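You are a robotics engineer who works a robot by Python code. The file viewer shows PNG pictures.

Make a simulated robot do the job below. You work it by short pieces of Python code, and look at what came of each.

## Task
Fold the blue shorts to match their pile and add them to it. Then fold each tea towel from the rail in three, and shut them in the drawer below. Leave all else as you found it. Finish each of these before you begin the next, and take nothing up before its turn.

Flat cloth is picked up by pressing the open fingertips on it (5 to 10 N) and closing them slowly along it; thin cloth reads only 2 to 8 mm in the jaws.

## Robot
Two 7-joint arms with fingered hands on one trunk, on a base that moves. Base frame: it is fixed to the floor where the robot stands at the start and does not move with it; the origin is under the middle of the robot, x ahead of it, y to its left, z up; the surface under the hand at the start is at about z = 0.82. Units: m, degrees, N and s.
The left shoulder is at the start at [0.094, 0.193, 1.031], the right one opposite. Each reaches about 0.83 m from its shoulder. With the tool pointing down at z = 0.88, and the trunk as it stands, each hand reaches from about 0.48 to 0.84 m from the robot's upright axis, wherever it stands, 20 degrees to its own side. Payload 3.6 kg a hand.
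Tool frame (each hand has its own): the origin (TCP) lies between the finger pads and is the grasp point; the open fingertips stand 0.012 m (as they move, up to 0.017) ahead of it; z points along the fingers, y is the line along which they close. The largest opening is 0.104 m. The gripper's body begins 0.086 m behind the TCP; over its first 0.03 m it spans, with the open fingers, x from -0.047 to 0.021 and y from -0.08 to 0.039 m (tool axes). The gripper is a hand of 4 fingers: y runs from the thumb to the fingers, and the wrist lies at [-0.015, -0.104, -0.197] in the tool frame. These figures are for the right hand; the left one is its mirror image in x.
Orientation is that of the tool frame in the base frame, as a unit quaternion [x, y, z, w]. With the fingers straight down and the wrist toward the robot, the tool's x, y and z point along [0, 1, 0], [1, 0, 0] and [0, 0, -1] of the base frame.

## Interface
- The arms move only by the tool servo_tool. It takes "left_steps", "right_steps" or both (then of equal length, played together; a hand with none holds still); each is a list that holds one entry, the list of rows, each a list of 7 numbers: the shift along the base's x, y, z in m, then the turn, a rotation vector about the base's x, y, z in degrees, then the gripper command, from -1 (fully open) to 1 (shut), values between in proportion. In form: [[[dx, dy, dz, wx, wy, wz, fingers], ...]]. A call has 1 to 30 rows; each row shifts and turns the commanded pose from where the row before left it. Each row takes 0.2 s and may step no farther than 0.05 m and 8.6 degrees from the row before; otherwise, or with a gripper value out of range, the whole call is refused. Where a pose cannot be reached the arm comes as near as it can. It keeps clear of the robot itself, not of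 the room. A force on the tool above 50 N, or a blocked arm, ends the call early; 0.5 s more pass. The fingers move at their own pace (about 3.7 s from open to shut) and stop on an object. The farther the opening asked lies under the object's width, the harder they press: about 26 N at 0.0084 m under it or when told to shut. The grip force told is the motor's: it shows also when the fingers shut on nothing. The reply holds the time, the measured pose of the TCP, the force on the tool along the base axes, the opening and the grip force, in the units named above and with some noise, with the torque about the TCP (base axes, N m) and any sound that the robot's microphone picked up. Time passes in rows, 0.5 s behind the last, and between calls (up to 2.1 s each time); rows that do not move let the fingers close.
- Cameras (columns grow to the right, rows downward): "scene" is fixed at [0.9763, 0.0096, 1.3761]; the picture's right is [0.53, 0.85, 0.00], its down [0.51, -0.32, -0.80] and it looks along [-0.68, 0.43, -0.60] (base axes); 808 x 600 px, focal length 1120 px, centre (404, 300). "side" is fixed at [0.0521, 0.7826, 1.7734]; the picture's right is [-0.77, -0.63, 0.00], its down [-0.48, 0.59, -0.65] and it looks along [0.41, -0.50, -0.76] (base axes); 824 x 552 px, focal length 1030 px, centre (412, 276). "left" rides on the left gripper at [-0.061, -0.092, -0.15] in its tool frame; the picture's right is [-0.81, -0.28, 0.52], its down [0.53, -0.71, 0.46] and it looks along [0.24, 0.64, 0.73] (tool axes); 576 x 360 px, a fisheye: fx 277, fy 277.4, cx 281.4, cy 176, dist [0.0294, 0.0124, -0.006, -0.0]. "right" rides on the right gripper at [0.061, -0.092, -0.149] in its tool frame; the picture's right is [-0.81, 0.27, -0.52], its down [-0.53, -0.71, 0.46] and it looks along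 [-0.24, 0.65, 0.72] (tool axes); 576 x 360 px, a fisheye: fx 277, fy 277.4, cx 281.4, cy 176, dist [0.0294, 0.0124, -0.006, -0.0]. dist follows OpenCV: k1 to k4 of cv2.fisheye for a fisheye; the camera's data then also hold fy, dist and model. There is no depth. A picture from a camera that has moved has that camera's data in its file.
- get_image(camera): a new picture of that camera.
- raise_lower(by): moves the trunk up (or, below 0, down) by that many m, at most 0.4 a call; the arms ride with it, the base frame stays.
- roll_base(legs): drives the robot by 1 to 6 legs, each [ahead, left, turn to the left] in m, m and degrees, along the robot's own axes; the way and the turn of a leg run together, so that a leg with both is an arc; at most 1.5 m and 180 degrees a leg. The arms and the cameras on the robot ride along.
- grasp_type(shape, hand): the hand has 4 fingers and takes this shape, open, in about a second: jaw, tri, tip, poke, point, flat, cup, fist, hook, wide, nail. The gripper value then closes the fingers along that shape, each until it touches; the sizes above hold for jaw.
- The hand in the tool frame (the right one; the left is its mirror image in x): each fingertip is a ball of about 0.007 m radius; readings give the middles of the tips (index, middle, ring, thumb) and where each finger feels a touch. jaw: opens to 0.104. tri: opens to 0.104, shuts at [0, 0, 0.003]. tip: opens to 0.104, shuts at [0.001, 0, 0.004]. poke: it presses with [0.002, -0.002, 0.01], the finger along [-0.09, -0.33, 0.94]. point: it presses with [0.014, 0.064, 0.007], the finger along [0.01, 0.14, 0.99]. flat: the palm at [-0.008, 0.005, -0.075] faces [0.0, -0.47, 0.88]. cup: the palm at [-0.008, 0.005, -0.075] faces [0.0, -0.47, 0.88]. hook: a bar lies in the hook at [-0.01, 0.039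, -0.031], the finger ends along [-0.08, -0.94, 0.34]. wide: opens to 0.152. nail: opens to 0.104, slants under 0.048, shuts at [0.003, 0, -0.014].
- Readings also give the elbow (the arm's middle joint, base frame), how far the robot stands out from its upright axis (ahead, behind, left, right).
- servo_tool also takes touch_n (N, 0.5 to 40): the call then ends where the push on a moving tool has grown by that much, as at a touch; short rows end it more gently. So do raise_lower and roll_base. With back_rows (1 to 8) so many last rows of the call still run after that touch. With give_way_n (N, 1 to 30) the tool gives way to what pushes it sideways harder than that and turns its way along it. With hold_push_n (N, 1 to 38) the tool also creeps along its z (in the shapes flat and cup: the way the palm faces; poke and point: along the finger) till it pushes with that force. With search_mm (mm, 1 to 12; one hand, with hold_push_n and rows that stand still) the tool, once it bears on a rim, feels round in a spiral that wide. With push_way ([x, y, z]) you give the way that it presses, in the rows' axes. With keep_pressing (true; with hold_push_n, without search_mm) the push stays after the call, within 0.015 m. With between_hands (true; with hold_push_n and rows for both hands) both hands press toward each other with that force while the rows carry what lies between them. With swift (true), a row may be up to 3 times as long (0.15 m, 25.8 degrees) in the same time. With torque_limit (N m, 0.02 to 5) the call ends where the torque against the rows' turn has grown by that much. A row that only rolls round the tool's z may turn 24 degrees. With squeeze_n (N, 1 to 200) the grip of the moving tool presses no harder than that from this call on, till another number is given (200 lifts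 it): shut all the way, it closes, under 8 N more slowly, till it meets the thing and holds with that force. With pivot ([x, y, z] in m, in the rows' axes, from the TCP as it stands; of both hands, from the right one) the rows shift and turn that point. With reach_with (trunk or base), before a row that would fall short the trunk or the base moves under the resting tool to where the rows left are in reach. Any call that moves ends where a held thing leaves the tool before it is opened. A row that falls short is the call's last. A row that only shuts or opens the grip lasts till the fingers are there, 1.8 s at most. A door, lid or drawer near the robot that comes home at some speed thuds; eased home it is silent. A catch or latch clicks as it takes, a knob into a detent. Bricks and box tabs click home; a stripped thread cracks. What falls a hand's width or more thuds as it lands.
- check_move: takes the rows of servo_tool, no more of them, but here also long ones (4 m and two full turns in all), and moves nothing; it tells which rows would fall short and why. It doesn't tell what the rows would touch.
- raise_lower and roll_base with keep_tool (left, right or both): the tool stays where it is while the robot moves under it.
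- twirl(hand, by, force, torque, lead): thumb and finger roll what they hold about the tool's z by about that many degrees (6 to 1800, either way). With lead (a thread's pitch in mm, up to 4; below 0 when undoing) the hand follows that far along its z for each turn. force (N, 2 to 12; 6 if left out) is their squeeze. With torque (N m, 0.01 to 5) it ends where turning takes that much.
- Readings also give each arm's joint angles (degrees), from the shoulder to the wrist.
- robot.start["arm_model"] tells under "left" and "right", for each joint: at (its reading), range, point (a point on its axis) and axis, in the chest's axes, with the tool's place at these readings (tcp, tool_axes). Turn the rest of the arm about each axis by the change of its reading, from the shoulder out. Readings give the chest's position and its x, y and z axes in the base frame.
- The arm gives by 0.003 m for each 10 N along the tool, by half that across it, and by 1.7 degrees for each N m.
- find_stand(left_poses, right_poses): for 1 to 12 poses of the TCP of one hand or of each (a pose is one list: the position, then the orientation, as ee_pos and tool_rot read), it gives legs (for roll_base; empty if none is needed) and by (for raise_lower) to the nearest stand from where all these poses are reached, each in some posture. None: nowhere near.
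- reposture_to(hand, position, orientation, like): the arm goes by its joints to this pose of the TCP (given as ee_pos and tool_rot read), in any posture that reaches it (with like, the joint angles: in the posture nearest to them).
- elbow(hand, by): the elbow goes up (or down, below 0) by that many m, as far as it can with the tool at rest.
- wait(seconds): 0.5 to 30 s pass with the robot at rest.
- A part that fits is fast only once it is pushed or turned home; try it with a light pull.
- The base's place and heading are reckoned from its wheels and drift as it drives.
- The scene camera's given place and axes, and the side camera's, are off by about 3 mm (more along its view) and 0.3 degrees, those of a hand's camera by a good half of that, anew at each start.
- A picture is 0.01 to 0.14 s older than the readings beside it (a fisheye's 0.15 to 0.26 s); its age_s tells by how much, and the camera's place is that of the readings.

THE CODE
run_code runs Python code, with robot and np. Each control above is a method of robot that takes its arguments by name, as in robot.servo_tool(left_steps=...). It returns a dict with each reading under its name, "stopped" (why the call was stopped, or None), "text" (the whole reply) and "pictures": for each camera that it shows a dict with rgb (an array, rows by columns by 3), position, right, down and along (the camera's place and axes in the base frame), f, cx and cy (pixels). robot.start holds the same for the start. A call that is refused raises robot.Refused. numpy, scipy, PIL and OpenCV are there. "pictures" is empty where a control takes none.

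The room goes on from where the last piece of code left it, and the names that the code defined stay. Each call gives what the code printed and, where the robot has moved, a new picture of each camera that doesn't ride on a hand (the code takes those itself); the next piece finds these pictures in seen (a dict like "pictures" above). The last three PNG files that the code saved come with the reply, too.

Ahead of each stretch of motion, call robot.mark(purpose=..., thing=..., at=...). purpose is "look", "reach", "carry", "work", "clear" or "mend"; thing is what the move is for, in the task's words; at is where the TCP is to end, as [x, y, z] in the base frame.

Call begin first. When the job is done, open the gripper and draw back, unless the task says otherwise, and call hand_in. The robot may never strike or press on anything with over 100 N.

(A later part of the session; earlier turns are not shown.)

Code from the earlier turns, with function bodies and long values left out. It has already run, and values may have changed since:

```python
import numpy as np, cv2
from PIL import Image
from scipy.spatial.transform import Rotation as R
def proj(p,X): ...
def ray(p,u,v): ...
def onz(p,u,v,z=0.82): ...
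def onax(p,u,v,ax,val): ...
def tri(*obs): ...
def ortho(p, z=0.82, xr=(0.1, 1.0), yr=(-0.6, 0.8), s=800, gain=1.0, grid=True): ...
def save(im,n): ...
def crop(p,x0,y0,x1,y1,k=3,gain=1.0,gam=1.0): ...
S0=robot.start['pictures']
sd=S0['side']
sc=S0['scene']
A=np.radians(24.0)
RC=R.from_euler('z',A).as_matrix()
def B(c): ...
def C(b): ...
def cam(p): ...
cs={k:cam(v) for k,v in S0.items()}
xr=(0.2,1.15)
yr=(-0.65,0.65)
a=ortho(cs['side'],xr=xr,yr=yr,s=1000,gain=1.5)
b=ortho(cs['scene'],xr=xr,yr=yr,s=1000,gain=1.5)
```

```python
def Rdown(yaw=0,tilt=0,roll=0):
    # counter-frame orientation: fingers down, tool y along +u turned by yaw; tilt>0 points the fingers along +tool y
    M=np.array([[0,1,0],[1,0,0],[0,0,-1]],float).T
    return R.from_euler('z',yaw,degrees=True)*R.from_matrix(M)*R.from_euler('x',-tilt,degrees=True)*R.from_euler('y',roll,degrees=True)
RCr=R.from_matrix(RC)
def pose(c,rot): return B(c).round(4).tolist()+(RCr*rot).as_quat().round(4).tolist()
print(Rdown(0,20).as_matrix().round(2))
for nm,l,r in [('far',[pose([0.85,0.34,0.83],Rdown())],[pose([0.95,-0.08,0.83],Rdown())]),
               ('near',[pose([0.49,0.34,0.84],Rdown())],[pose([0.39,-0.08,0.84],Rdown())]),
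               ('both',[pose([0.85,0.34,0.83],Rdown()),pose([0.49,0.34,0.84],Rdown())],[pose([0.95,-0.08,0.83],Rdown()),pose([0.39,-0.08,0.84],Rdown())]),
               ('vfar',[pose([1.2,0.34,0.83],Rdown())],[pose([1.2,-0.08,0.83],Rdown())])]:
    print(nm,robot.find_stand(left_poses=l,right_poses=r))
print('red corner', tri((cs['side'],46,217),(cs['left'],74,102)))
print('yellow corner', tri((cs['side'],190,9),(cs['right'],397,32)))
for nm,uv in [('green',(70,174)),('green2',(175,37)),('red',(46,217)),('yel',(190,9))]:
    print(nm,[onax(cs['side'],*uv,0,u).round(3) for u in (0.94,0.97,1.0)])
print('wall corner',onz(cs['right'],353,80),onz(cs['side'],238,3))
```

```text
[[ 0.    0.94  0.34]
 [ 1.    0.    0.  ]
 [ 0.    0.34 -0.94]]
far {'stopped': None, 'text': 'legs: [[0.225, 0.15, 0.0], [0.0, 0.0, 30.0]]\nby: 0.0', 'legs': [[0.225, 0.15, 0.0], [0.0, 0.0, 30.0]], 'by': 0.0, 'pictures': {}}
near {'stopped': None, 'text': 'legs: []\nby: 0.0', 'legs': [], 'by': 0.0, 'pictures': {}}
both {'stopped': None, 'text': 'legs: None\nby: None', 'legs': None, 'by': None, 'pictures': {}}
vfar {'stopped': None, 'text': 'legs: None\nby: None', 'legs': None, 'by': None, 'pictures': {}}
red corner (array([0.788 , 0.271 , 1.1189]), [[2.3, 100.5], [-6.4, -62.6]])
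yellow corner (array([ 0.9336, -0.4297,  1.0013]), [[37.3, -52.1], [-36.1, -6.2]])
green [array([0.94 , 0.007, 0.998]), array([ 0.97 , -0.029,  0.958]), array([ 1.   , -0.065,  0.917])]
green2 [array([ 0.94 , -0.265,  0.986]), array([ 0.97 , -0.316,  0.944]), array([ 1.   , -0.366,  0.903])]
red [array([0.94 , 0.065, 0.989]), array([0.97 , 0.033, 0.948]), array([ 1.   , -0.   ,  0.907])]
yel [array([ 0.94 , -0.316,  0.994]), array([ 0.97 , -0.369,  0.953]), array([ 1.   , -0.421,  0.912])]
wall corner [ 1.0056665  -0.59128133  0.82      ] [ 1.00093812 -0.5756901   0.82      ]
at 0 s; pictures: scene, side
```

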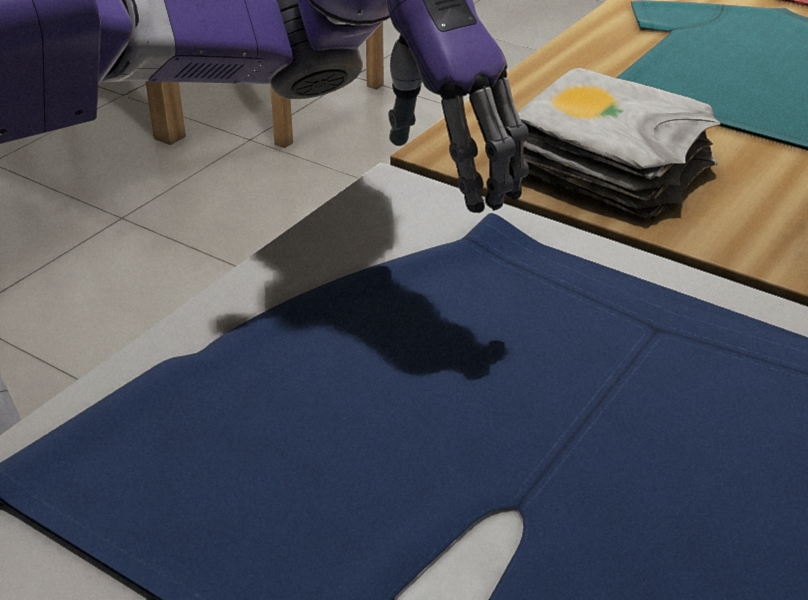

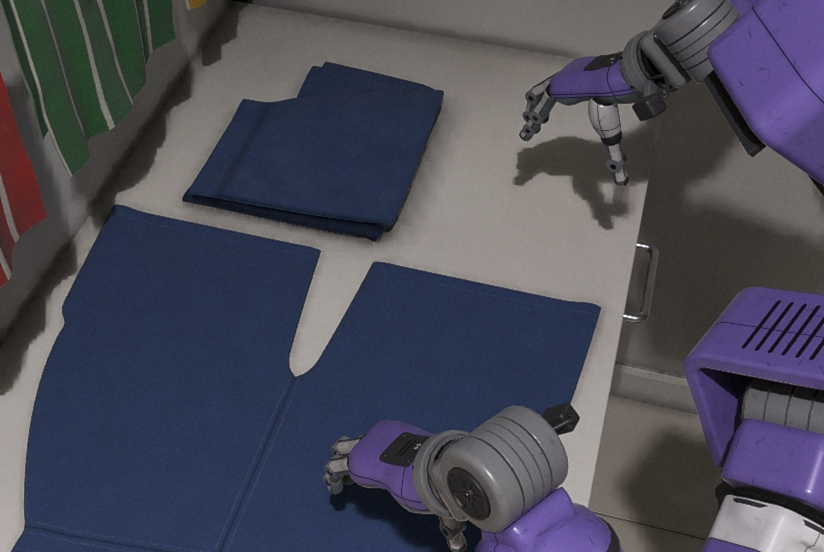

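```python
def orthow(p,u=0.97,yr=(-0.7,0.6),zr=(0.8,1.5),s=900,gain=1.3):
    H=int((zr[1]-zr[0])*s); W=int((yr[1]-yr[0])*s)
    zs=zr[1]-(np.arange(H)+.5)/s; ys=yr[1]-(np.arange(W)+.5)/s
    X=np.stack(np.broadcast_arrays(u,ys[None,:],zs[:,None]),-1)
    uv=proj(p,X).astype(np.float32)
    im=cv2.remap(p['rgb'],uv[...,0],uv[...,1],cv2.INTER_CUBIC)
    im=np.clip(im.astype(float)*gain,0,255).astype(np.uint8)
    ov=im.copy()
    for z in np.arange(np.ceil(zr[0]*10-1e-6)/10,zr[1],0.1):
        r=int((zr[1]-z)*s); cv2.line(ov,(0,r),(W,r),(255,255,0),1)
        for t in (im,ov): cv2.putText(t,f'{z:.1f}',(2,r-2),0,0.45,(255,255,0),1)
    for y in np.arange(np.ceil(yr[0]*10-1e-6)/10,yr[1],0.1):
        c=int((yr[1]-y)*s); cv2.line(ov,(c,0),(c,H),(255,255,0),1)
        for t in (im,ov): cv2.putText(t,f'{y:.1f}',(c+2,12),0,0.45,(255,255,0),1)
    return cv2.addWeighted(im,0.7,ov,0.3,0)
ims=[orthow(cs[k],zr=(0.8,1.35)) for k in ['side','left','right']]
save(np.vstack(ims),'a.png')
for d in [0.9,1.0,1.1,1.2,1.4,1.8]:
    print(d,robot.find_stand(right_poses=[pose([d,-0.08,0.83],Rdown())])['text'].replace('\n',' '), '|', robot.find_stand(right_poses=[pose([-d,0.08,0.83],Rdown(180))])['text'].replace('\n',' '))
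```

```text
0.9 legs: [[0.225, 0.15, 0.0], [0.0, 0.0, 15.0]] by: 0.0 | legs: [[-0.375, -0.075, 0.0]] by: 0.0
1.0 legs: [[0.225, 0.15, 0.0], [0.0, 0.0, 30.0]] by: 0.0 | legs: [[-0.525, 0.0, 0.0]] by: 0.0
1.1 legs: None by: None | legs: [[-0.6, 0.0, 0.0]] by: 0.0
1.2 legs: None by: None | legs: [[-0.675, -0.075, 0.0]] by: 0.0
1.4 legs: None by: None | legs: [[-0.75, -0.15, 0.0], [0.0, 0.0, -30.0]] by: 0.2
1.8 legs: None by: None | legs: [[-1.125, -0.75, 0.0], [0.0, 0.0, -90.0]] by: -0.2
at 0 s; pictures: scene, side, a.png
```

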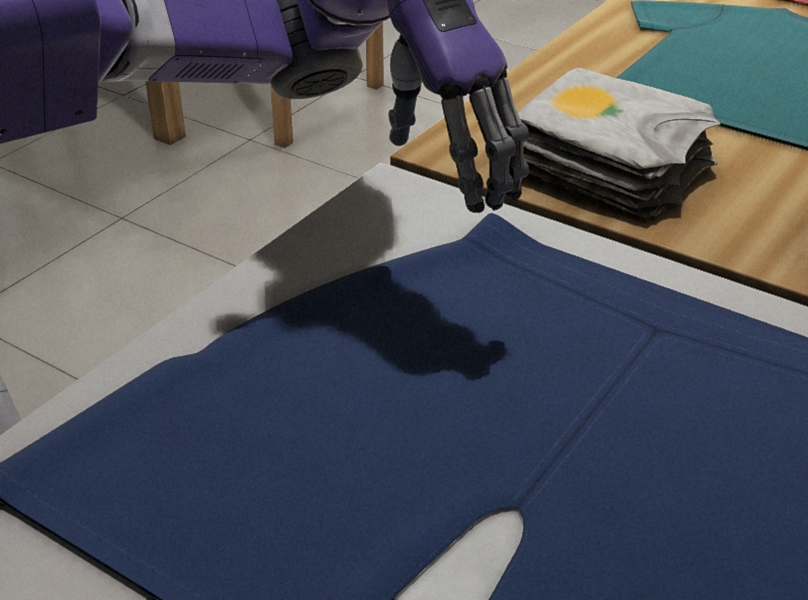

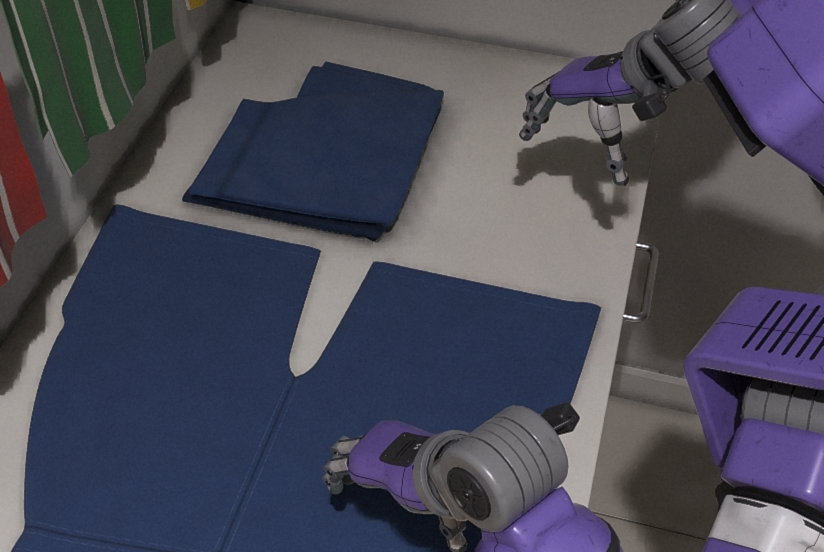

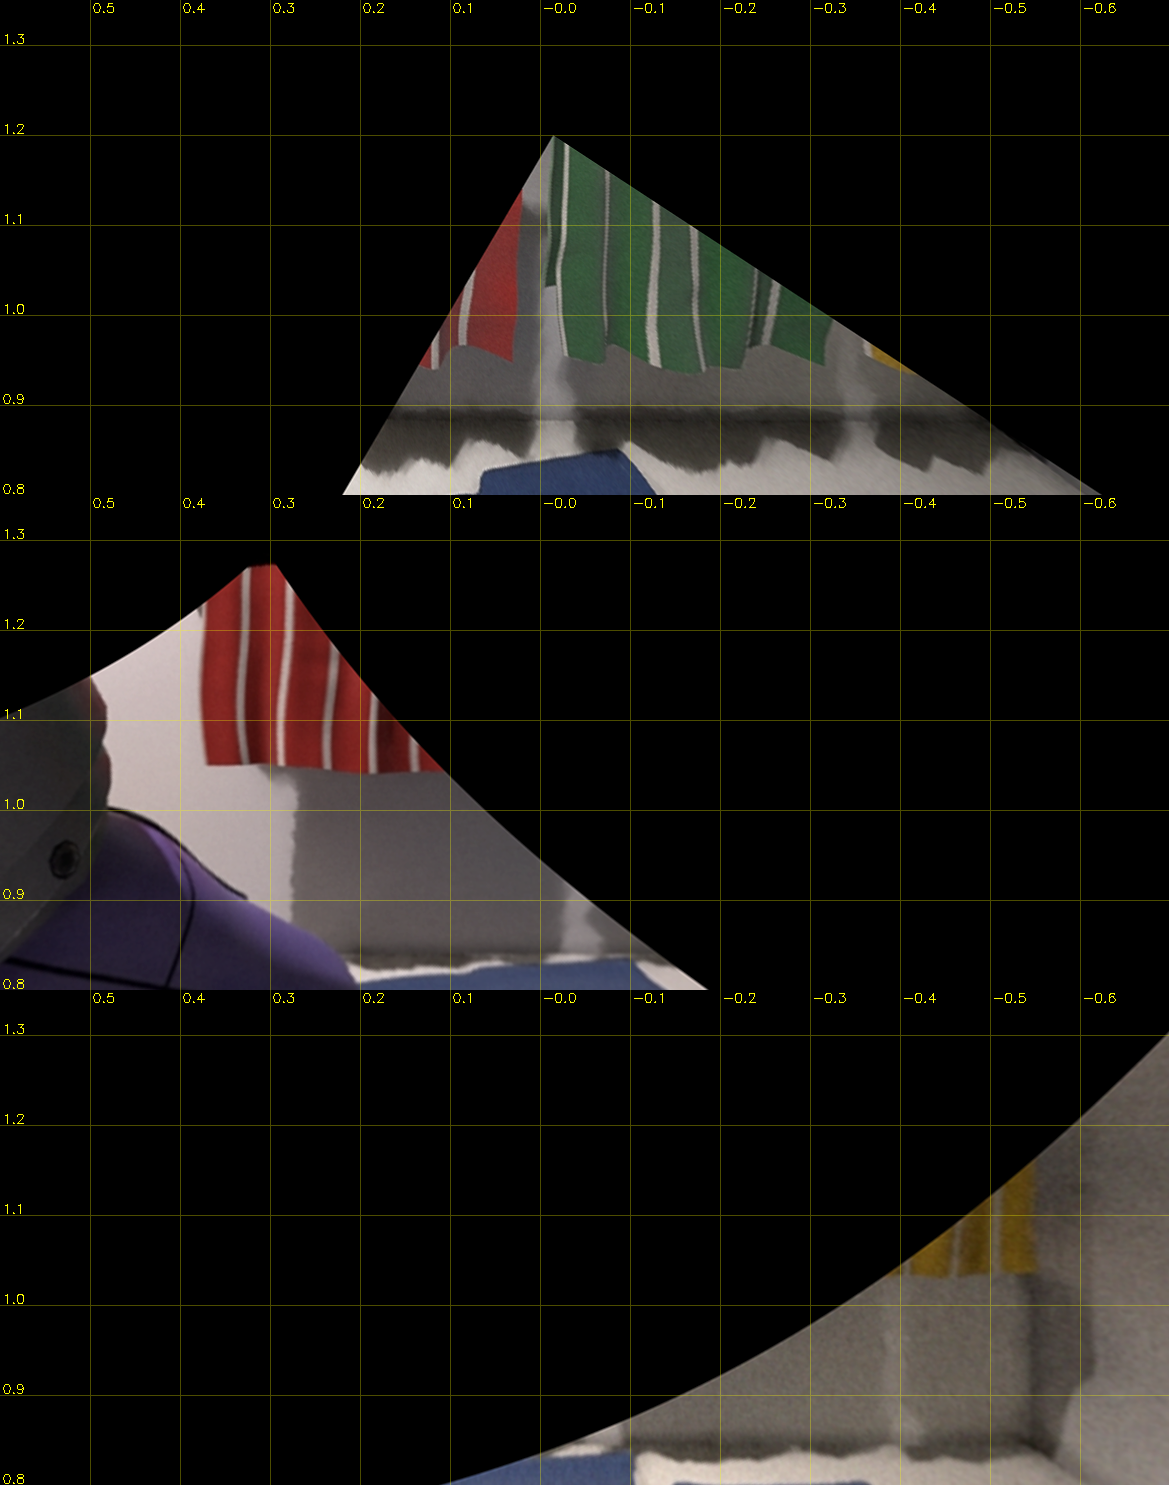

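```python
from scipy.spatial.transform import Slerp
from scipy.interpolate import PchipInterpolator
ST=dict(robot.start)
def upd(r):
    global ST
    for k,v in r.items():
        if k not in('pictures',): ST[k]=v
    return r
def cur(h): return C(ST[h+'_ee_pos']), RCr.inv()*R.from_quat(ST[h+'_tool_rot'])
def basec():
    x,y,h=ST['robot x, y, heading']; c=C([x,y,0]); return np.array([c[0],c[1],h-24.0])
def gw(w): return float(np.clip(1-2*w/0.104,-1,1))
def stand(l=None,r=None):
    kw={}
    if l: kw['left_poses']=l
    if r: kw['right_poses']=r
    q=robot.find_stand(**kw)
    if q['legs'] is None: return None
    x,y,h=ST['robot x, y, heading']
    for a,b,t in q['legs']:
        hh=np.radians(h); x+=a*np.cos(hh)-b*np.sin(hh); y+=a*np.sin(hh)+b*np.cos(hh); h+=t
    c=C([x,y,0]); return round(c[0],3),round(c[1],3),round(h-24,1),q['by']
for v in [0.0,0.15,0.3,0.45,0.6,0.8]:
    print(v,'L',stand(l=[pose([1.0,v,0.83],Rdown())]),'R',stand(r=[pose([1.0,v,0.83],Rdown())]),'R.95',stand(r=[pose([0.95,v,0.83],Rdown())]))
for v in [-0.15,-0.3,-0.45]:
    print(v,'L',stand(l=[pose([1.0,v,0.83],Rdown())]),'R',stand(r=[pose([1.0,v,0.83],Rdown())]))
```

```text
0.0 L (np.float64(0.274), np.float64(-0.123), -24.1, 0.1) R (np.float64(0.199), np.float64(0.076), 35.9, 0.0) R.95 (np.float64(0.267), np.float64(0.045), 5.9, 0.0)
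0.15 L (np.float64(0.237), np.float64(-0.023), -24.1, 0.0) R (np.float64(0.199), np.float64(0.076), 65.9, 0.1) R.95 (np.float64(0.199), np.float64(0.076), 35.9, 0.0)
0.3 L (np.float64(0.267), np.float64(0.045), -24.1, 0.1) R (np.float64(0.199), np.float64(0.076), 65.9, 0.1) R.95 (np.float64(0.199), np.float64(0.076), 65.9, 0.1)
0.45 L (np.float64(0.267), np.float64(0.045), -24.1, 0.1) R (np.float64(0.269), np.float64(0.784), 5.9, 0.0) R.95 (np.float64(0.269), np.float64(0.784), 5.9, 0.0)
0.6 L (np.float64(0.17), np.float64(0.746), -54.1, -0.1) R (np.float64(0.269), np.float64(0.784), 5.9, 0.0) R.95 (np.float64(0.269), np.float64(0.784), 5.9, 0.0)
0.8 L (np.float64(0.269), np.float64(0.784), -24.1, 0.1) R (np.float64(0.201), np.float64(0.814), 35.9, 0.0) R.95 (np.float64(0.3), np.float64(0.852), 5.9, 0.1)
-0.15 L (np.float64(0.244), np.float64(-0.191), -24.1, 0.0) R (np.float64(0.267), np.float64(0.045), 5.9, 0.0)
-0.3 L (np.float64(0.213), np.float64(-0.259), -39.1, 0.0) R (np.float64(0.274), np.float64(-0.123), 5.9, 0.0)
-0.45 L (np.float64(0.213), np.float64(-0.259), -39.1, 0.0) R (np.float64(0.312), np.float64(-0.222), 5.9, 0.1)
at 0 s; pictures: scene, side
```

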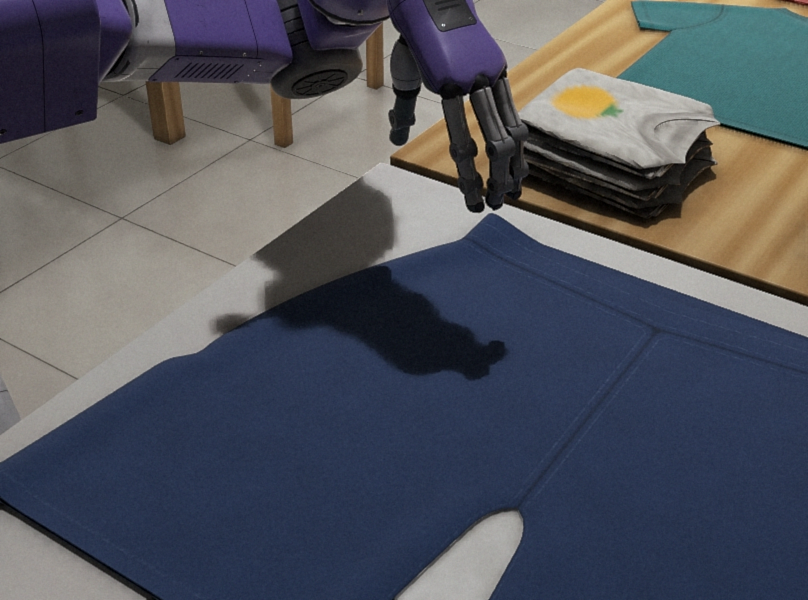

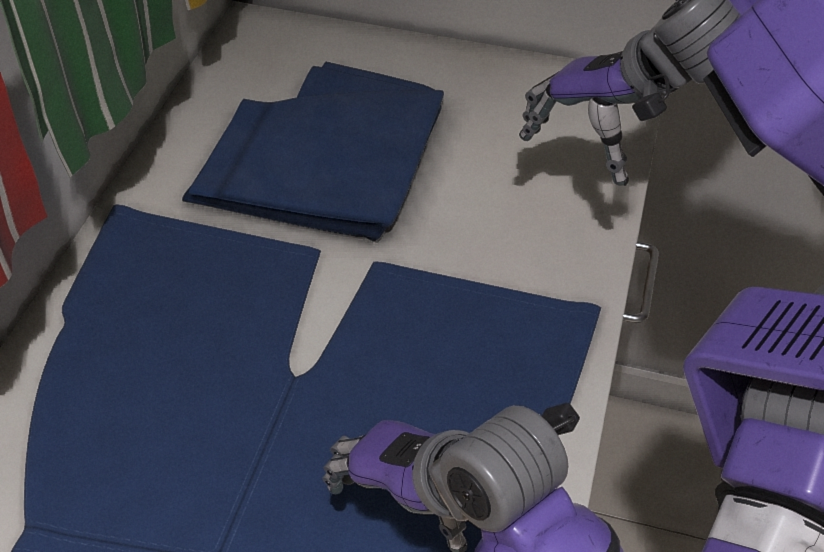

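```python
def interp(p0,r0,g0,wps,n=None,vmax=0.04,wmax=7.5,ease=True):
    # wps: list of (pos,rot,grip); smooth path through them -> list of (pos,rot,grip)
    ps=np.array([p0]+[w[0] for w in wps],float); rs=[r0]+[w[1] for w in wps]; gs=np.array([g0]+[w[2] for w in wps],float)
    d=np.array([max(np.linalg.norm(ps[i+1]-ps[i])/vmax,np.degrees((rs[i+1]*rs[i].inv()).magnitude())/wmax,0.3) for i in range(len(wps))])
    t=np.r_[0,np.cumsum(d)]
    if n is None: n=int(np.ceil(t[-1]*1.3))+1
    s=np.arange(1,n+1)/n
    if ease:
        a=min(0.2,2.5/n); tt=np.linspace(0,1,1001); vel=np.clip(np.minimum(tt,1-tt)/a,0,1)*0.85+0.15; cs_=np.r_[0,np.cumsum((vel[1:]+vel[:-1])/2)]; s=np.interp(s,tt,cs_/cs_[-1])
    s=np.clip(s*t[-1],0,t[-1])
    P_=PchipInterpolator(t,ps)(s); R_=Slerp(t,R.concatenate(rs))(s); G=np.interp(s,t,gs)
    return [(P_[i],R_[i],G[i]) for i in range(n)]
def torows(p0,r0,path):
    rows=[]
    for p,r,g in path:
        rows.append(np.r_[B(p-p0),B((r*r0.inv()).as_rotvec(degrees=True)),np.clip(g,-1,1)].round(5).tolist()); p0,r0=np.array(p,float),r
    return rows
GR={'left':-1.0,'right':-1.0}
def plan(l=None,r=None,n=None,**kw):
    W={k:v for k,v in(('left',l),('right',r)) if v}
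    if n is None: n=max(len(interp(*cur(h),GR[h],w,**kw)) for h,w in W.items())
    return {h+'_steps':[torows(*cur(h),interp(*cur(h),GR[h],w,n=n,**kw))] for h,w in W.items()}
def show(r=None):
    if r is not None and r.get('stopped'): print('STOPPED:',r['stopped'])
    if r is not None:
        known=tuple(k+':' for k in r.keys())
        ex=[l for l in r['text'].split('\n') if not l.startswith(known)]
        if ex: print('  +',ex)
        for k in r:
            if k not in robot.start and k not in('pictures',): print('  ',k,r[k])
    for h in('left','right'):
        p,q=cur(h); M=q.as_matrix()
        print(h,p.round(4),'y',M[:,1].round(2),'z',M[:,2].round(2),'F',C(ST[h+'_force']).round(1),'w',ST[h+'_gripper_width'],'gf',ST[h+'_grip_force'],'q',ST[h+'_joint angles'],'elb',C(ST[h+'_elbow']).round(2))
    print('base',basec().round(3),'chest',C(ST['chest position']).round(3),'t',ST['t'])
def run(steps,quiet=False,**kw):
    n=len(next(iter(steps.values()))[0])
    k=int(np.ceil(n/30)); m=int(np.ceil(n/k))
    for i in range(0,n,m):
        part={h:[v[0][i:i+m]] for h,v in steps.items()}
        r=upd(robot.servo_tool(**part,**kw))
        for h,v in part.items(): GR[h[:-6]]=v[0][-1][6]
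        if r['stopped']: break
    if not quiet: show(r)
    return r
def chk(steps):
    n=len(next(iter(steps.values()))[0])
    if n>30:
        k=int(np.ceil(n/30)); s2={}
        for h,v in steps.items():
            rows=np.array(v[0]); out=[]
            for i in range(0,n,k):
                b=rows[i:i+k]; rr=R.identity()
                for x in b: rr=R.from_rotvec(x[3:6],degrees=True)*rr
                out.append(np.r_[b[:,:3].sum(0),rr.as_rotvec(degrees=True),b[-1,6]].tolist())
            s2[h]=[out]
        steps=s2
    t=robot.check_move(**steps)['text']; print('check:',t); return t
def hyp(hand,base,wps):
    # check waypoints (counter frame) as if the base stood at base=(u,v,heading)
    b0=basec(); Rr=R.from_euler('z',b0[2]-base[2],degrees=True)
    path=[(Rr.apply(np.array(p,float)-[base[0],base[1],0])+[b0[0],b0[1],0],Rr*q,0) for p,q in wps]
    return robot.check_move(**{hand+'_steps':[torows(*cur(hand),path)]})['text']
def mark(purpose,thing,at): robot.mark(purpose=purpose,thing=thing,at=B(at).round(3).tolist())
def pic(c): return cam(robot.get_image(camera=c)['pictures'][c])
for ub in (0.16,0.19):
    print(ub,hyp('right',(ub,0.05,0),[([0.8,-0.07,0.92],Rdown()),([0.94,-0.07,0.86],Rdown()),([0.94,-0.07,0.825],Rdown()),([0.8,-0.07,1.0],Rdown(0,20))]))
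    print(ub,hyp('left',(ub,0.05,0),[([0.75,0.33,0.92],Rdown()),([0.825,0.33,0.86],Rdown()),([0.825,0.33,0.825],Rdown()),([0.78,0.33,0.93],Rdown(0,20))]))
for ub in (-0.03,-0.08,-0.13):
    print(ub,hyp('right',(ub,0.05,0),[([0.6,-0.07,1.0],Rdown(0,20)),([0.5,-0.07,0.95],Rdown(0,30)),([0.39,-0.07,0.85],Rdown(0,35))]))
    print(ub,hyp('left',(ub,0.05,0),[([0.58,0.33,0.93],Rdown(0,20)),([0.5,0.33,0.85],Rdown(0,35))]))
```

```text
0.16 every row is in reach
right fingertips at the last pose, as now bent (base frame): [[0.696, -0.115, 1.017], [0.697, -0.132, 1.016], [0.696, -0.149, 1.02], [0.586, -0.121, 0.978]]
0.16 every row is in reach
left fingertips at the last pose, as now bent (base frame): [[0.677, 0.273, 0.947], [0.678, 0.29, 0.946], [0.678, 0.307, 0.95], [0.566, 0.279, 0.908]]
0.19 every row is in reach
right fingertips at the last pose, as now bent (base frame): [[0.666, -0.115, 1.017], [0.667, -0.132, 1.016], [0.666, -0.149, 1.02], [0.556, -0.121, 0.978]]
0.19 every row is in reach
left fingertips at the last pose, as now bent (base frame): [[0.647, 0.273, 0.947], [0.648, 0.29, 0.946], [0.648, 0.307, 0.95], [0.536, 0.279, 0.908]]
-0.03 right hand would fall short: row 3 (row 3: joint 4 at its end (1 is at the shoulder); short by 0.133 m and 4.0 degrees; the last pose is in reach with the trunk moved by 0.15 m; with reach_with the robot looks for a place from which the rows are in reach)
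right fingertips at the last pose, as now bent (base frame): [[0.47, -0.115, 0.881], [0.471, -0.132, 0.881], [0.469, -0.149, 0.884], [0.373, -0.12, 0.815]]
-0.03 every row is in reach
left fingertips at the last pose, as now bent (base frame): [[0.58, 0.273, 0.881], [0.582, 0.29, 0.881], [0.58, 0.307, 0.884], [0.484, 0.279, 0.815]]
-0.08 right hand would fall short: row 3 (row 3: joint 4 at its end (1 is at the shoulder); short by 0.071 m and 3.0 degrees; the last pose is in reach with the trunk moved by 0.1 m; with reach_with the robot looks for a place from which the rows are in reach)
right fingertips at the last pose, as now bent (base frame): [[0.52, -0.115, 0.881], [0.521, -0.132, 0.881], [0.519, -0.149, 0.884], [0.423, -0.121, 0.815]]
-0.08 every row is in reach
left fingertips at the last pose, as now bent (base frame): [[0.63, 0.273, 0.881], [0.632, 0.29, 0.881], [0.63, 0.307, 0.884], [0.534, 0.279, 0.815]]
-0.13 every row is in reach
right fingertips at the last pose, as now bent (base frame): [[0.57, -0.115, 0.881], [0.571, -0.132, 0.881], [0.569, -0.149, 0.884], [0.473, -0.121, 0.815]]
-0.13 every row is in reach
left fingertips at the last pose, as now bent (base frame): [[0.68, 0.273, 0.881], [0.682, 0.29, 0.881], [0.68, 0.307, 0.884], [0.584, 0.279, 0.815]]
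at 0 s; pictures: scene, side
```

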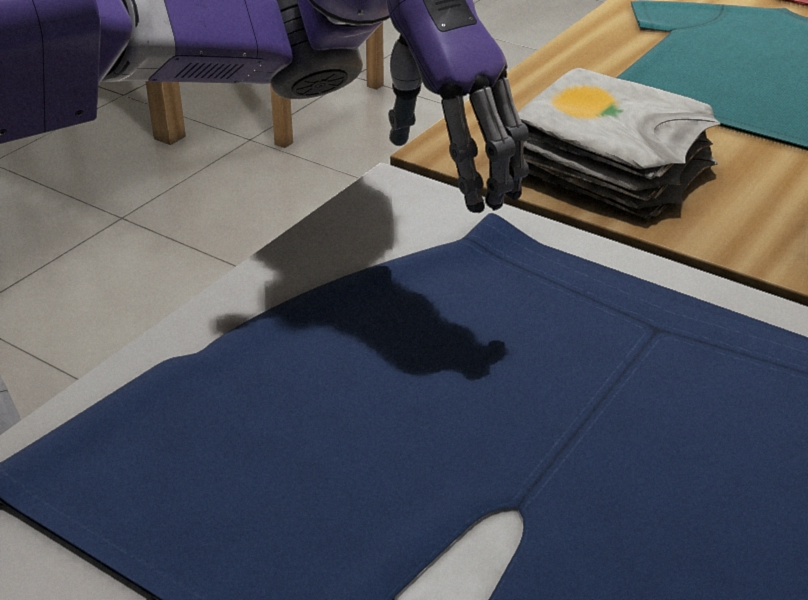

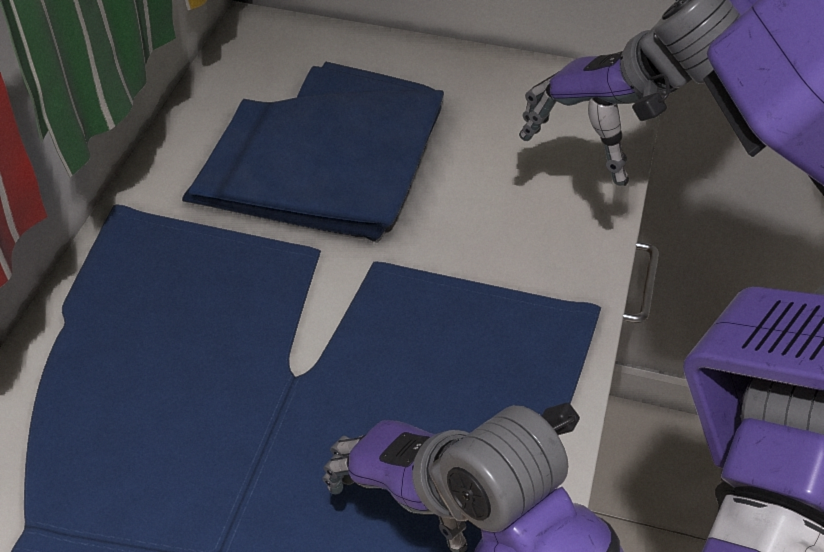

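```python
def leg_to(u,v,h):
    b=basec(); th=h-b[2]
    d=R.from_euler('z',-(b[2]+th/2),degrees=True).apply([u-b[0],v-b[1],0])
    k=np.sinc(np.radians(th)/2/np.pi)
    return [round(float(d[0]/k),4),round(float(d[1]/k),4),round(float(th),2)]
def drive(u,v,h,**kw):
    r=upd(robot.roll_base(legs=[leg_to(u,v,h)],**kw)); show(r); return r
mark('reach','blue shorts, far side edge',[0.94,-0.07,0.83])
r=drive(0.16,0.05,0)
print(r['text'])
L,Rr_=pic('left'),pic('right')
save(crop(L,0,0,576,360,2),'a.png'); save(crop(Rr_,0,0,576,360,2),'b.png')
```

```text
left [0.499  0.4933 0.9399] y [ 1.    0.01 -0.  ] z [-0. -0. -1.] F [0.1 0.2 0.3] w 0.1037 gf 0.0 q [7.3, 62.7, 74.5, 127.5, 85.1, -101.3, 11.2] elb [0.2  0.53 0.92]
right [0.6063 0.0832 1.0139] y [ 1.    0.01 -0.  ] z [-0. -0. -1.] F [-0.2 -0.  -0.2] w 0.1037 gf 0.1 q [154.3, 19.9, -81.8, 115.5, 84.6, -98.3, 94.6] elb [ 0.52 -0.22  1.18]
base [0.16  0.052 0.2  ] chest [0.239 0.05  1.043] t 1.9
t: 1.9
left_ee_pos: [0.2552, 0.6536, 0.9399]
left_tool_rot: [0.542, 0.841, -0.001, 0.0]
left_force: [0.0, 0.2, 0.3]
left_wrist_torque: [-0.03, 0.03, -0.01]
left_gripper_width: 0.1037
left_grip_force: 0.0
left_shape: jaw
left_fingertips: [[-0.006, 0.0584, 0.0021], [0.0105, 0.0586, 0.0035], [0.0272, 0.0601, -0.0001], [0.0005, -0.0591, 0.002]]
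left_joint angles: [7.3, 62.7, 74.5, 127.5, 85.1, -101.3, 11.2]
left_elbow: [-0.033, 0.568, 0.924]
right_ee_pos: [0.52, 0.3226, 1.0139]
right_tool_rot: [0.541, 0.841, -0.001, 0.0]
right_force: [-0.2, -0.1, -0.2]
right_wrist_torque: [0.03, -0.04, -0.01]
right_gripper_width: 0.1037
right_grip_force: 0.1
right_shape: jaw
right_fingertips: [[0.0051, 0.0576, 0.0027], [-0.011, 0.0592, 0.0039], [-0.0276, 0.0593, 0.0001], [-0.0002, -0.0593, 0.0016]]
right_joint angles: [154.3, 19.9, -81.8, 115.5, 84.6, -98.3, 94.6]
right_elbow: [0.566, 0.012, 1.177]
trunk travel left (down, up): [-0.259, 0.278]
robot x, y, heading: [0.1252, 0.1123, 24.2]
stands out: [0.52, 0.29, 0.55, 0.33]
chest position: [0.1977, 0.143, 1.0428]
chest axes: [[0.7335, 0.3331, -0.5925], [-0.4137, 0.9104, -0.0002], [0.5393, 0.2453, 0.8056]]
at 2 s; pictures: scene, side, a.png, b.png
```

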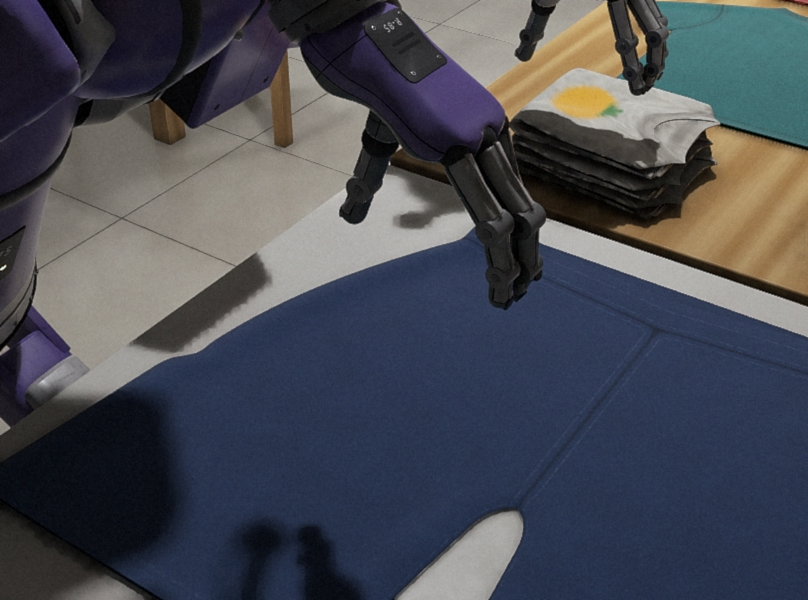

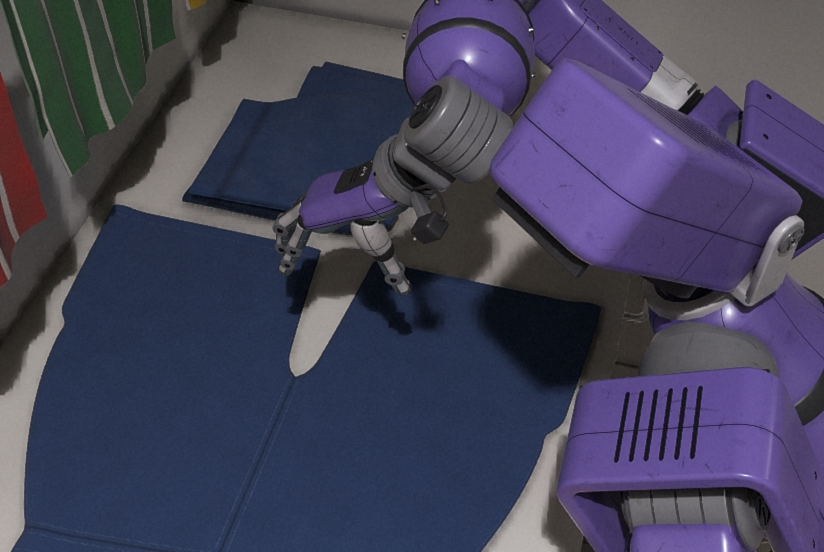

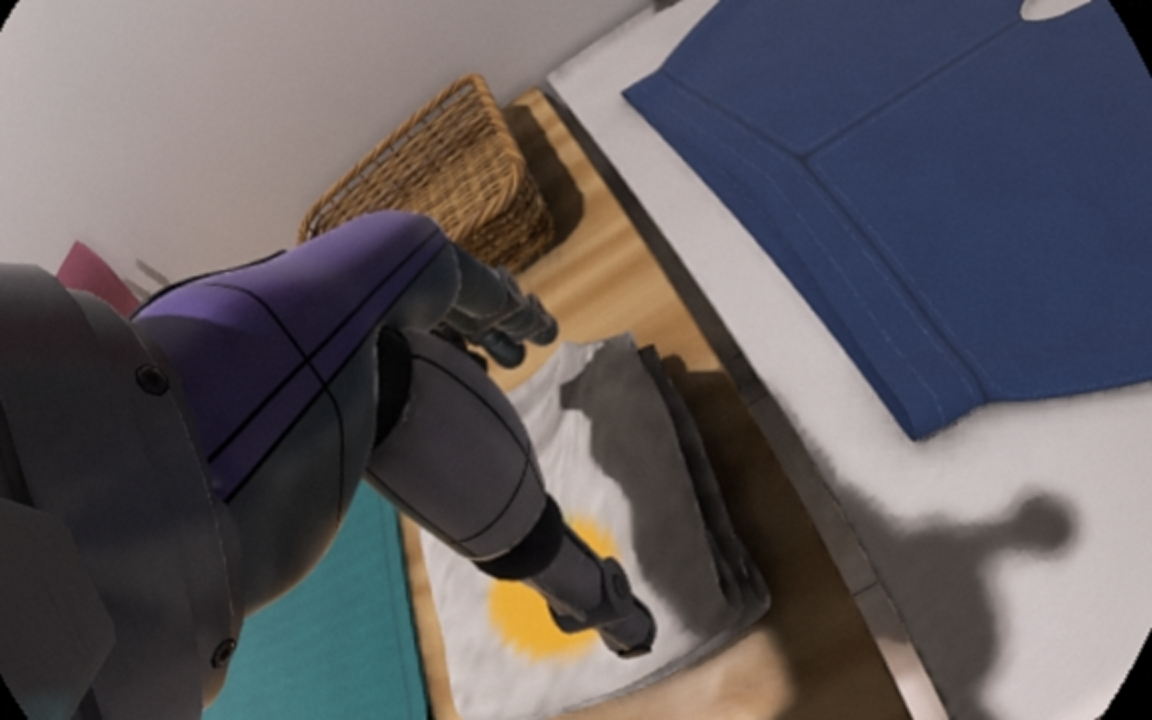

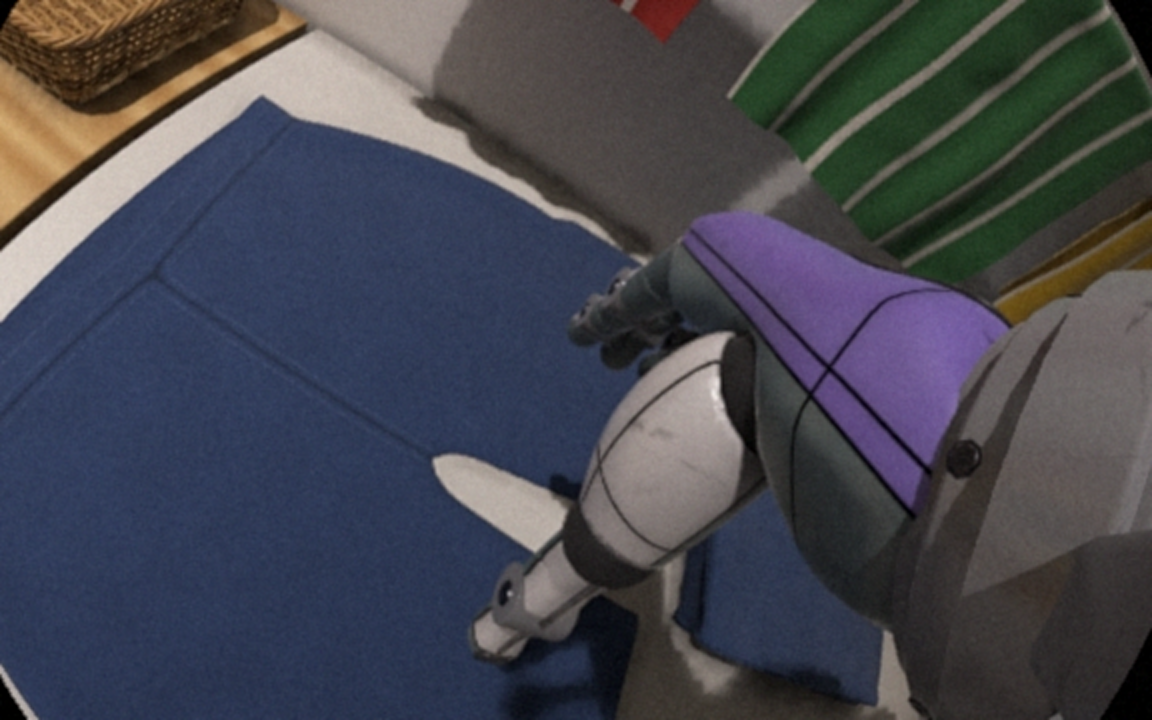

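```python
print('far waist corner',tri((L,311,47),(Rr_,131.5,48.5)))
print('far waistband',tri((L,331,33),(Rr_,146,59),(cs['side'],24.5,527)))
print('near waist corner',tri((L,458,220),(cs['scene'],492,213)))
print('crotch',tri((L,510,7),(Rr_,216.5,230),(cs['side'],295.5,376.5)))
print('red corner',tri((Rr_,332.5,21),(cs['side'],46,217)))
print('green corner',tri((Rr_,364,48),(cs['side'],70,174)))
print('wall/table corner',tri((L,273,38),(Rr_,158,14)))
print('far hem corner',onz(cs['side'],115,205,0.826))
save(ortho(Rr_,z=0.825,xr=(0.3,1.1),yr=(-0.5,0.5),s=1000,gain=1.3),'a.png')
```

```text
far waist corner (array([0.8646, 0.3805, 0.8265]), [[-0.3, -0.2], [-0.1, 0.4]])
far waistband (array([0.859 , 0.337 , 0.8339]), [[-1.4, -1.1], [2.5, -0.0], [3.6, 4.7]])
near waist corner (array([0.4759, 0.3773, 0.8294]), [[-0.9, -0.4], [-1.0, 0.2]])
crotch (array([0.6689, 0.0899, 0.8284]), [[2.5, -0.4], [0.8, -1.0], [-1.9, 2.6]])
red corner (array([0.8913, 0.1199, 1.0538]), [[1.6, -0.1], [-0.0, 2.2]])
green corner (array([0.8979, 0.0604, 1.0519]), [[3.0, 0.0], [-0.5, 4.1]])
wall/table corner (array([1.0043, 0.4264, 0.8225]), [[-0.3, -0.2], [-0.1, 0.3]])
far hem corner [ 0.98423602 -0.10844817  0.826     ]
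at 2 s; pictures: a.png
```

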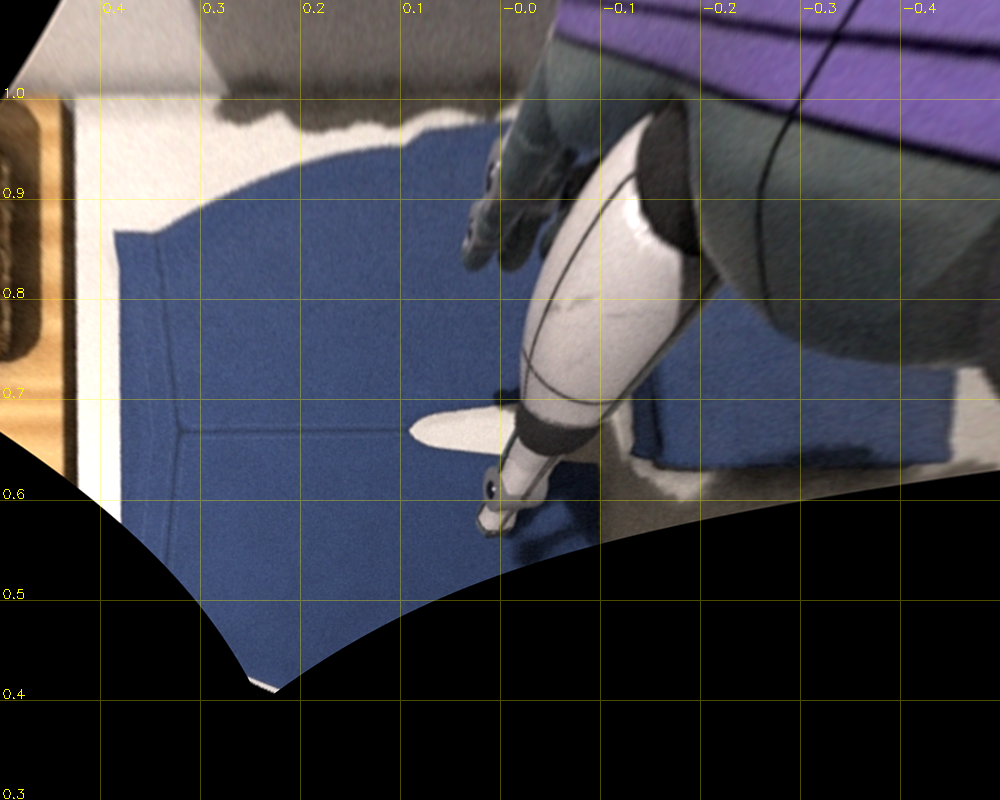

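```python
mark('reach','blue shorts, far side edge',[0.92,-0.055,0.86])
g=gw(0.052)
st=plan(l=[([0.66,0.40,0.93],Rdown(),-0.5),([0.815,0.335,0.86],Rdown(),g)],
        r=[([0.79,-0.02,0.935],Rdown(),-0.5),([0.915,-0.055,0.86],Rdown(),g)],vmax=0.035)
chk(st); r=run(st)
print(ST['left_fingertips'],ST['right_fingertips'],ST['stands out'])
L,Rr_=pic('left'),pic('right')
save(crop(L,0,0,576,360,2,1.3),'a.png'); save(crop(Rr_,0,0,576,360,2,1.3),'b.png')
```

```text
check: every row is in reach
left fingertips at the last pose, as now bent (base frame): [[0.664, 0.655, 0.857], [0.658, 0.671, 0.856], [0.652, 0.687, 0.86], [0.554, 0.613, 0.858]]
right fingertips at the last pose, as now bent (base frame): [[0.909, 0.35, 0.857], [0.917, 0.335, 0.856], [0.923, 0.32, 0.86], [0.804, 0.297, 0.858]]
   left joints allow a turn about the tool's z of [80.0, -70.0]
   right joints allow a turn about the tool's z of [50.0, -40.0]
left [0.815  0.3351 0.8596] y [ 1. -0.  0.] z [ 0. -0. -1.] F [-0.  -0.1  0.4] w 0.0511 gf 0.0 q [-24.6, 130.6, 50.8, 88.8, 84.1, -44.6, 43.5] elb [0.45 0.47 1.12]
right [ 0.9151 -0.0548  0.86  ] y [ 1.  0. -0.] z [-0. -0. -1.] F [-0.2 -0.1 -0.3] w 0.0482 gf 0.1 q [129.8, 19.3, -91.7, 54.7, 69.6, -62.2, 41.3] elb [ 0.56 -0.22  1.05]
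base [0.16  0.052 0.3  ] chest [0.239 0.05  1.043] t 5.4
[[-0.0065, 0.0325, 0.0046], [0.0106, 0.0329, 0.0043], [0.0266, 0.0328, 0.0008], [-0.0001, -0.0338, 0.0027]] [[0.0061, 0.0306, 0.0042], [-0.0106, 0.0308, 0.0041], [-0.0267, 0.0344, 0.0001], [0.0002, -0.0302, 0.0028]] [0.82, 0.29, 0.49, 0.33]
at 5 s; pictures: scene, side, a.png, b.png
```

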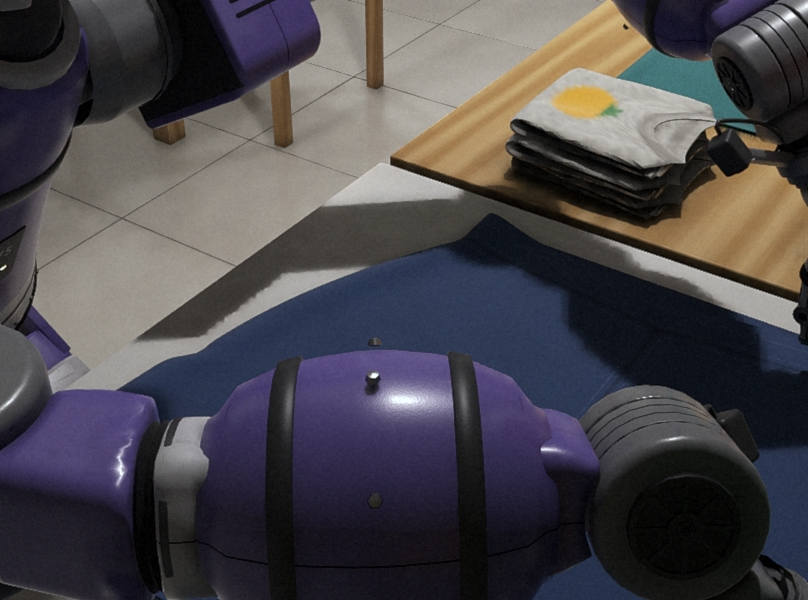

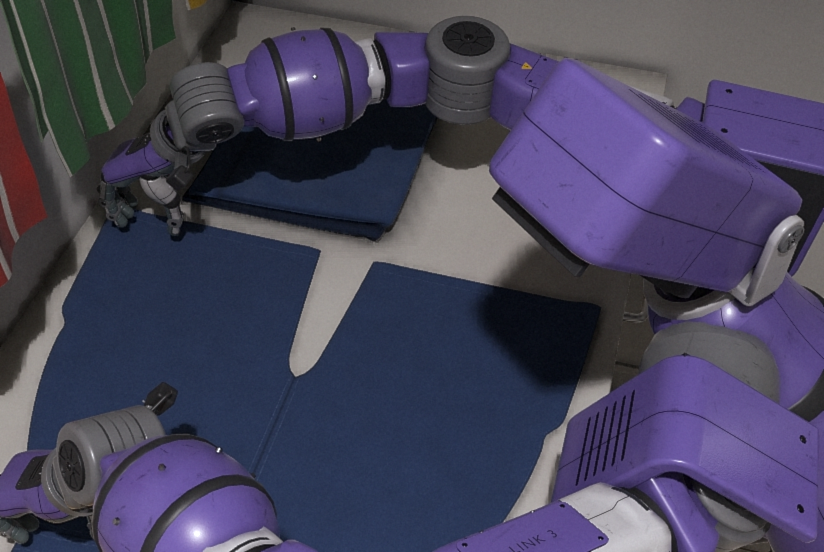

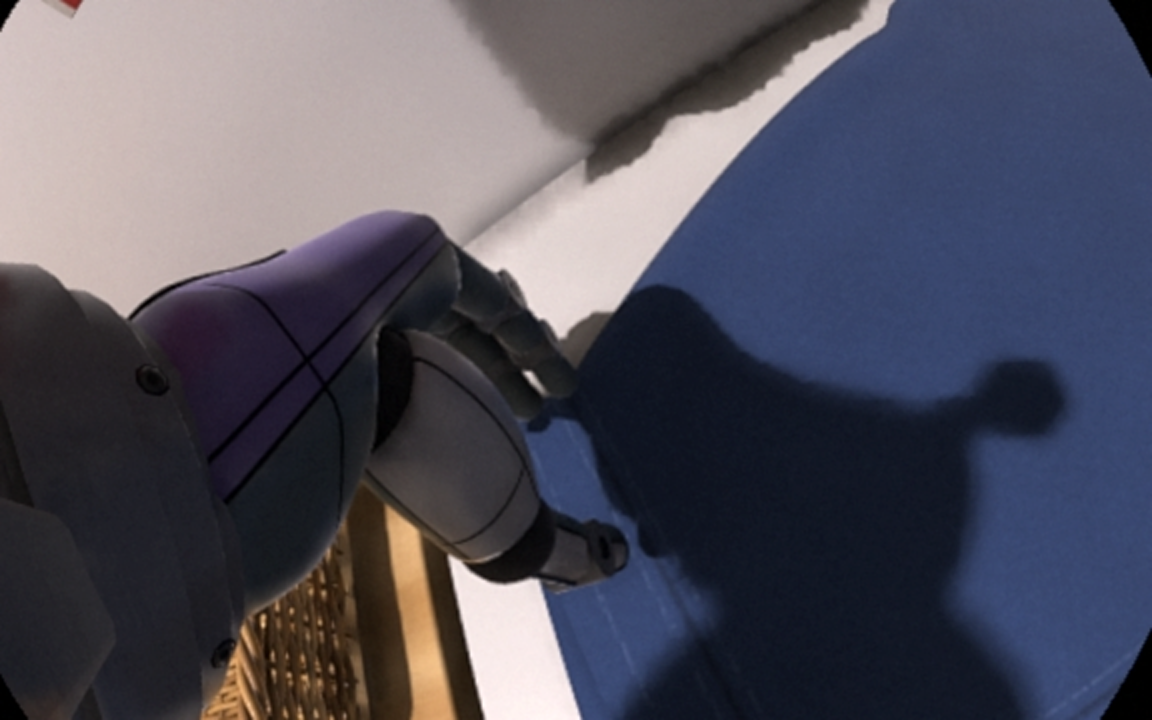

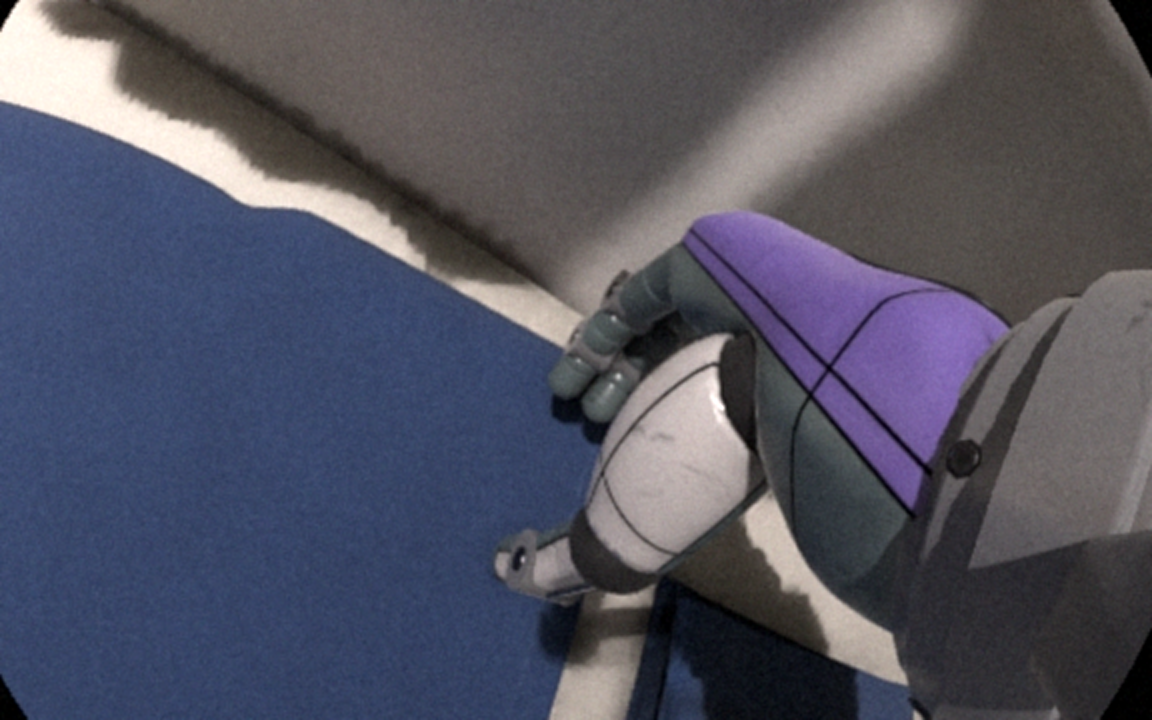

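```python
def tips(h):
    p,q=cur(h); return p+q.apply(np.array(ST[h+'_fingertips']))
def orthom(p,z,xr,yr,s,pts=(),gain=1.4):
    im=ortho(p,z=z,xr=xr,yr=yr,s=s,gain=gain)
    for t in pts: cv2.circle(im,(int((yr[1]-t[1])*s),int((xr[1]-t[0])*s)),max(3,int(0.007*s)),(255,0,0),1)
    return im
a=orthom(L,0.825,(0.7,1.05),(0.15,0.45),2000,tips('left'))
b=orthom(Rr_,0.825,(0.7,1.05),(-0.2,0.1),2000,tips('right'))
save(np.hstack([a,b]),'a.png')
s2=cam(seen['side'])
im=crop(s2,60,40,280,260,4,1.8)
for t in tips('right'):
    u,v=proj(s2,t); cv2.circle(im,(int((u-60+.5)*4),int((v-40+.5)*4)),5,(255,0,0),1)
save(im,'b.png')
```

```text
at 5 s; pictures: a.png, b.png
```

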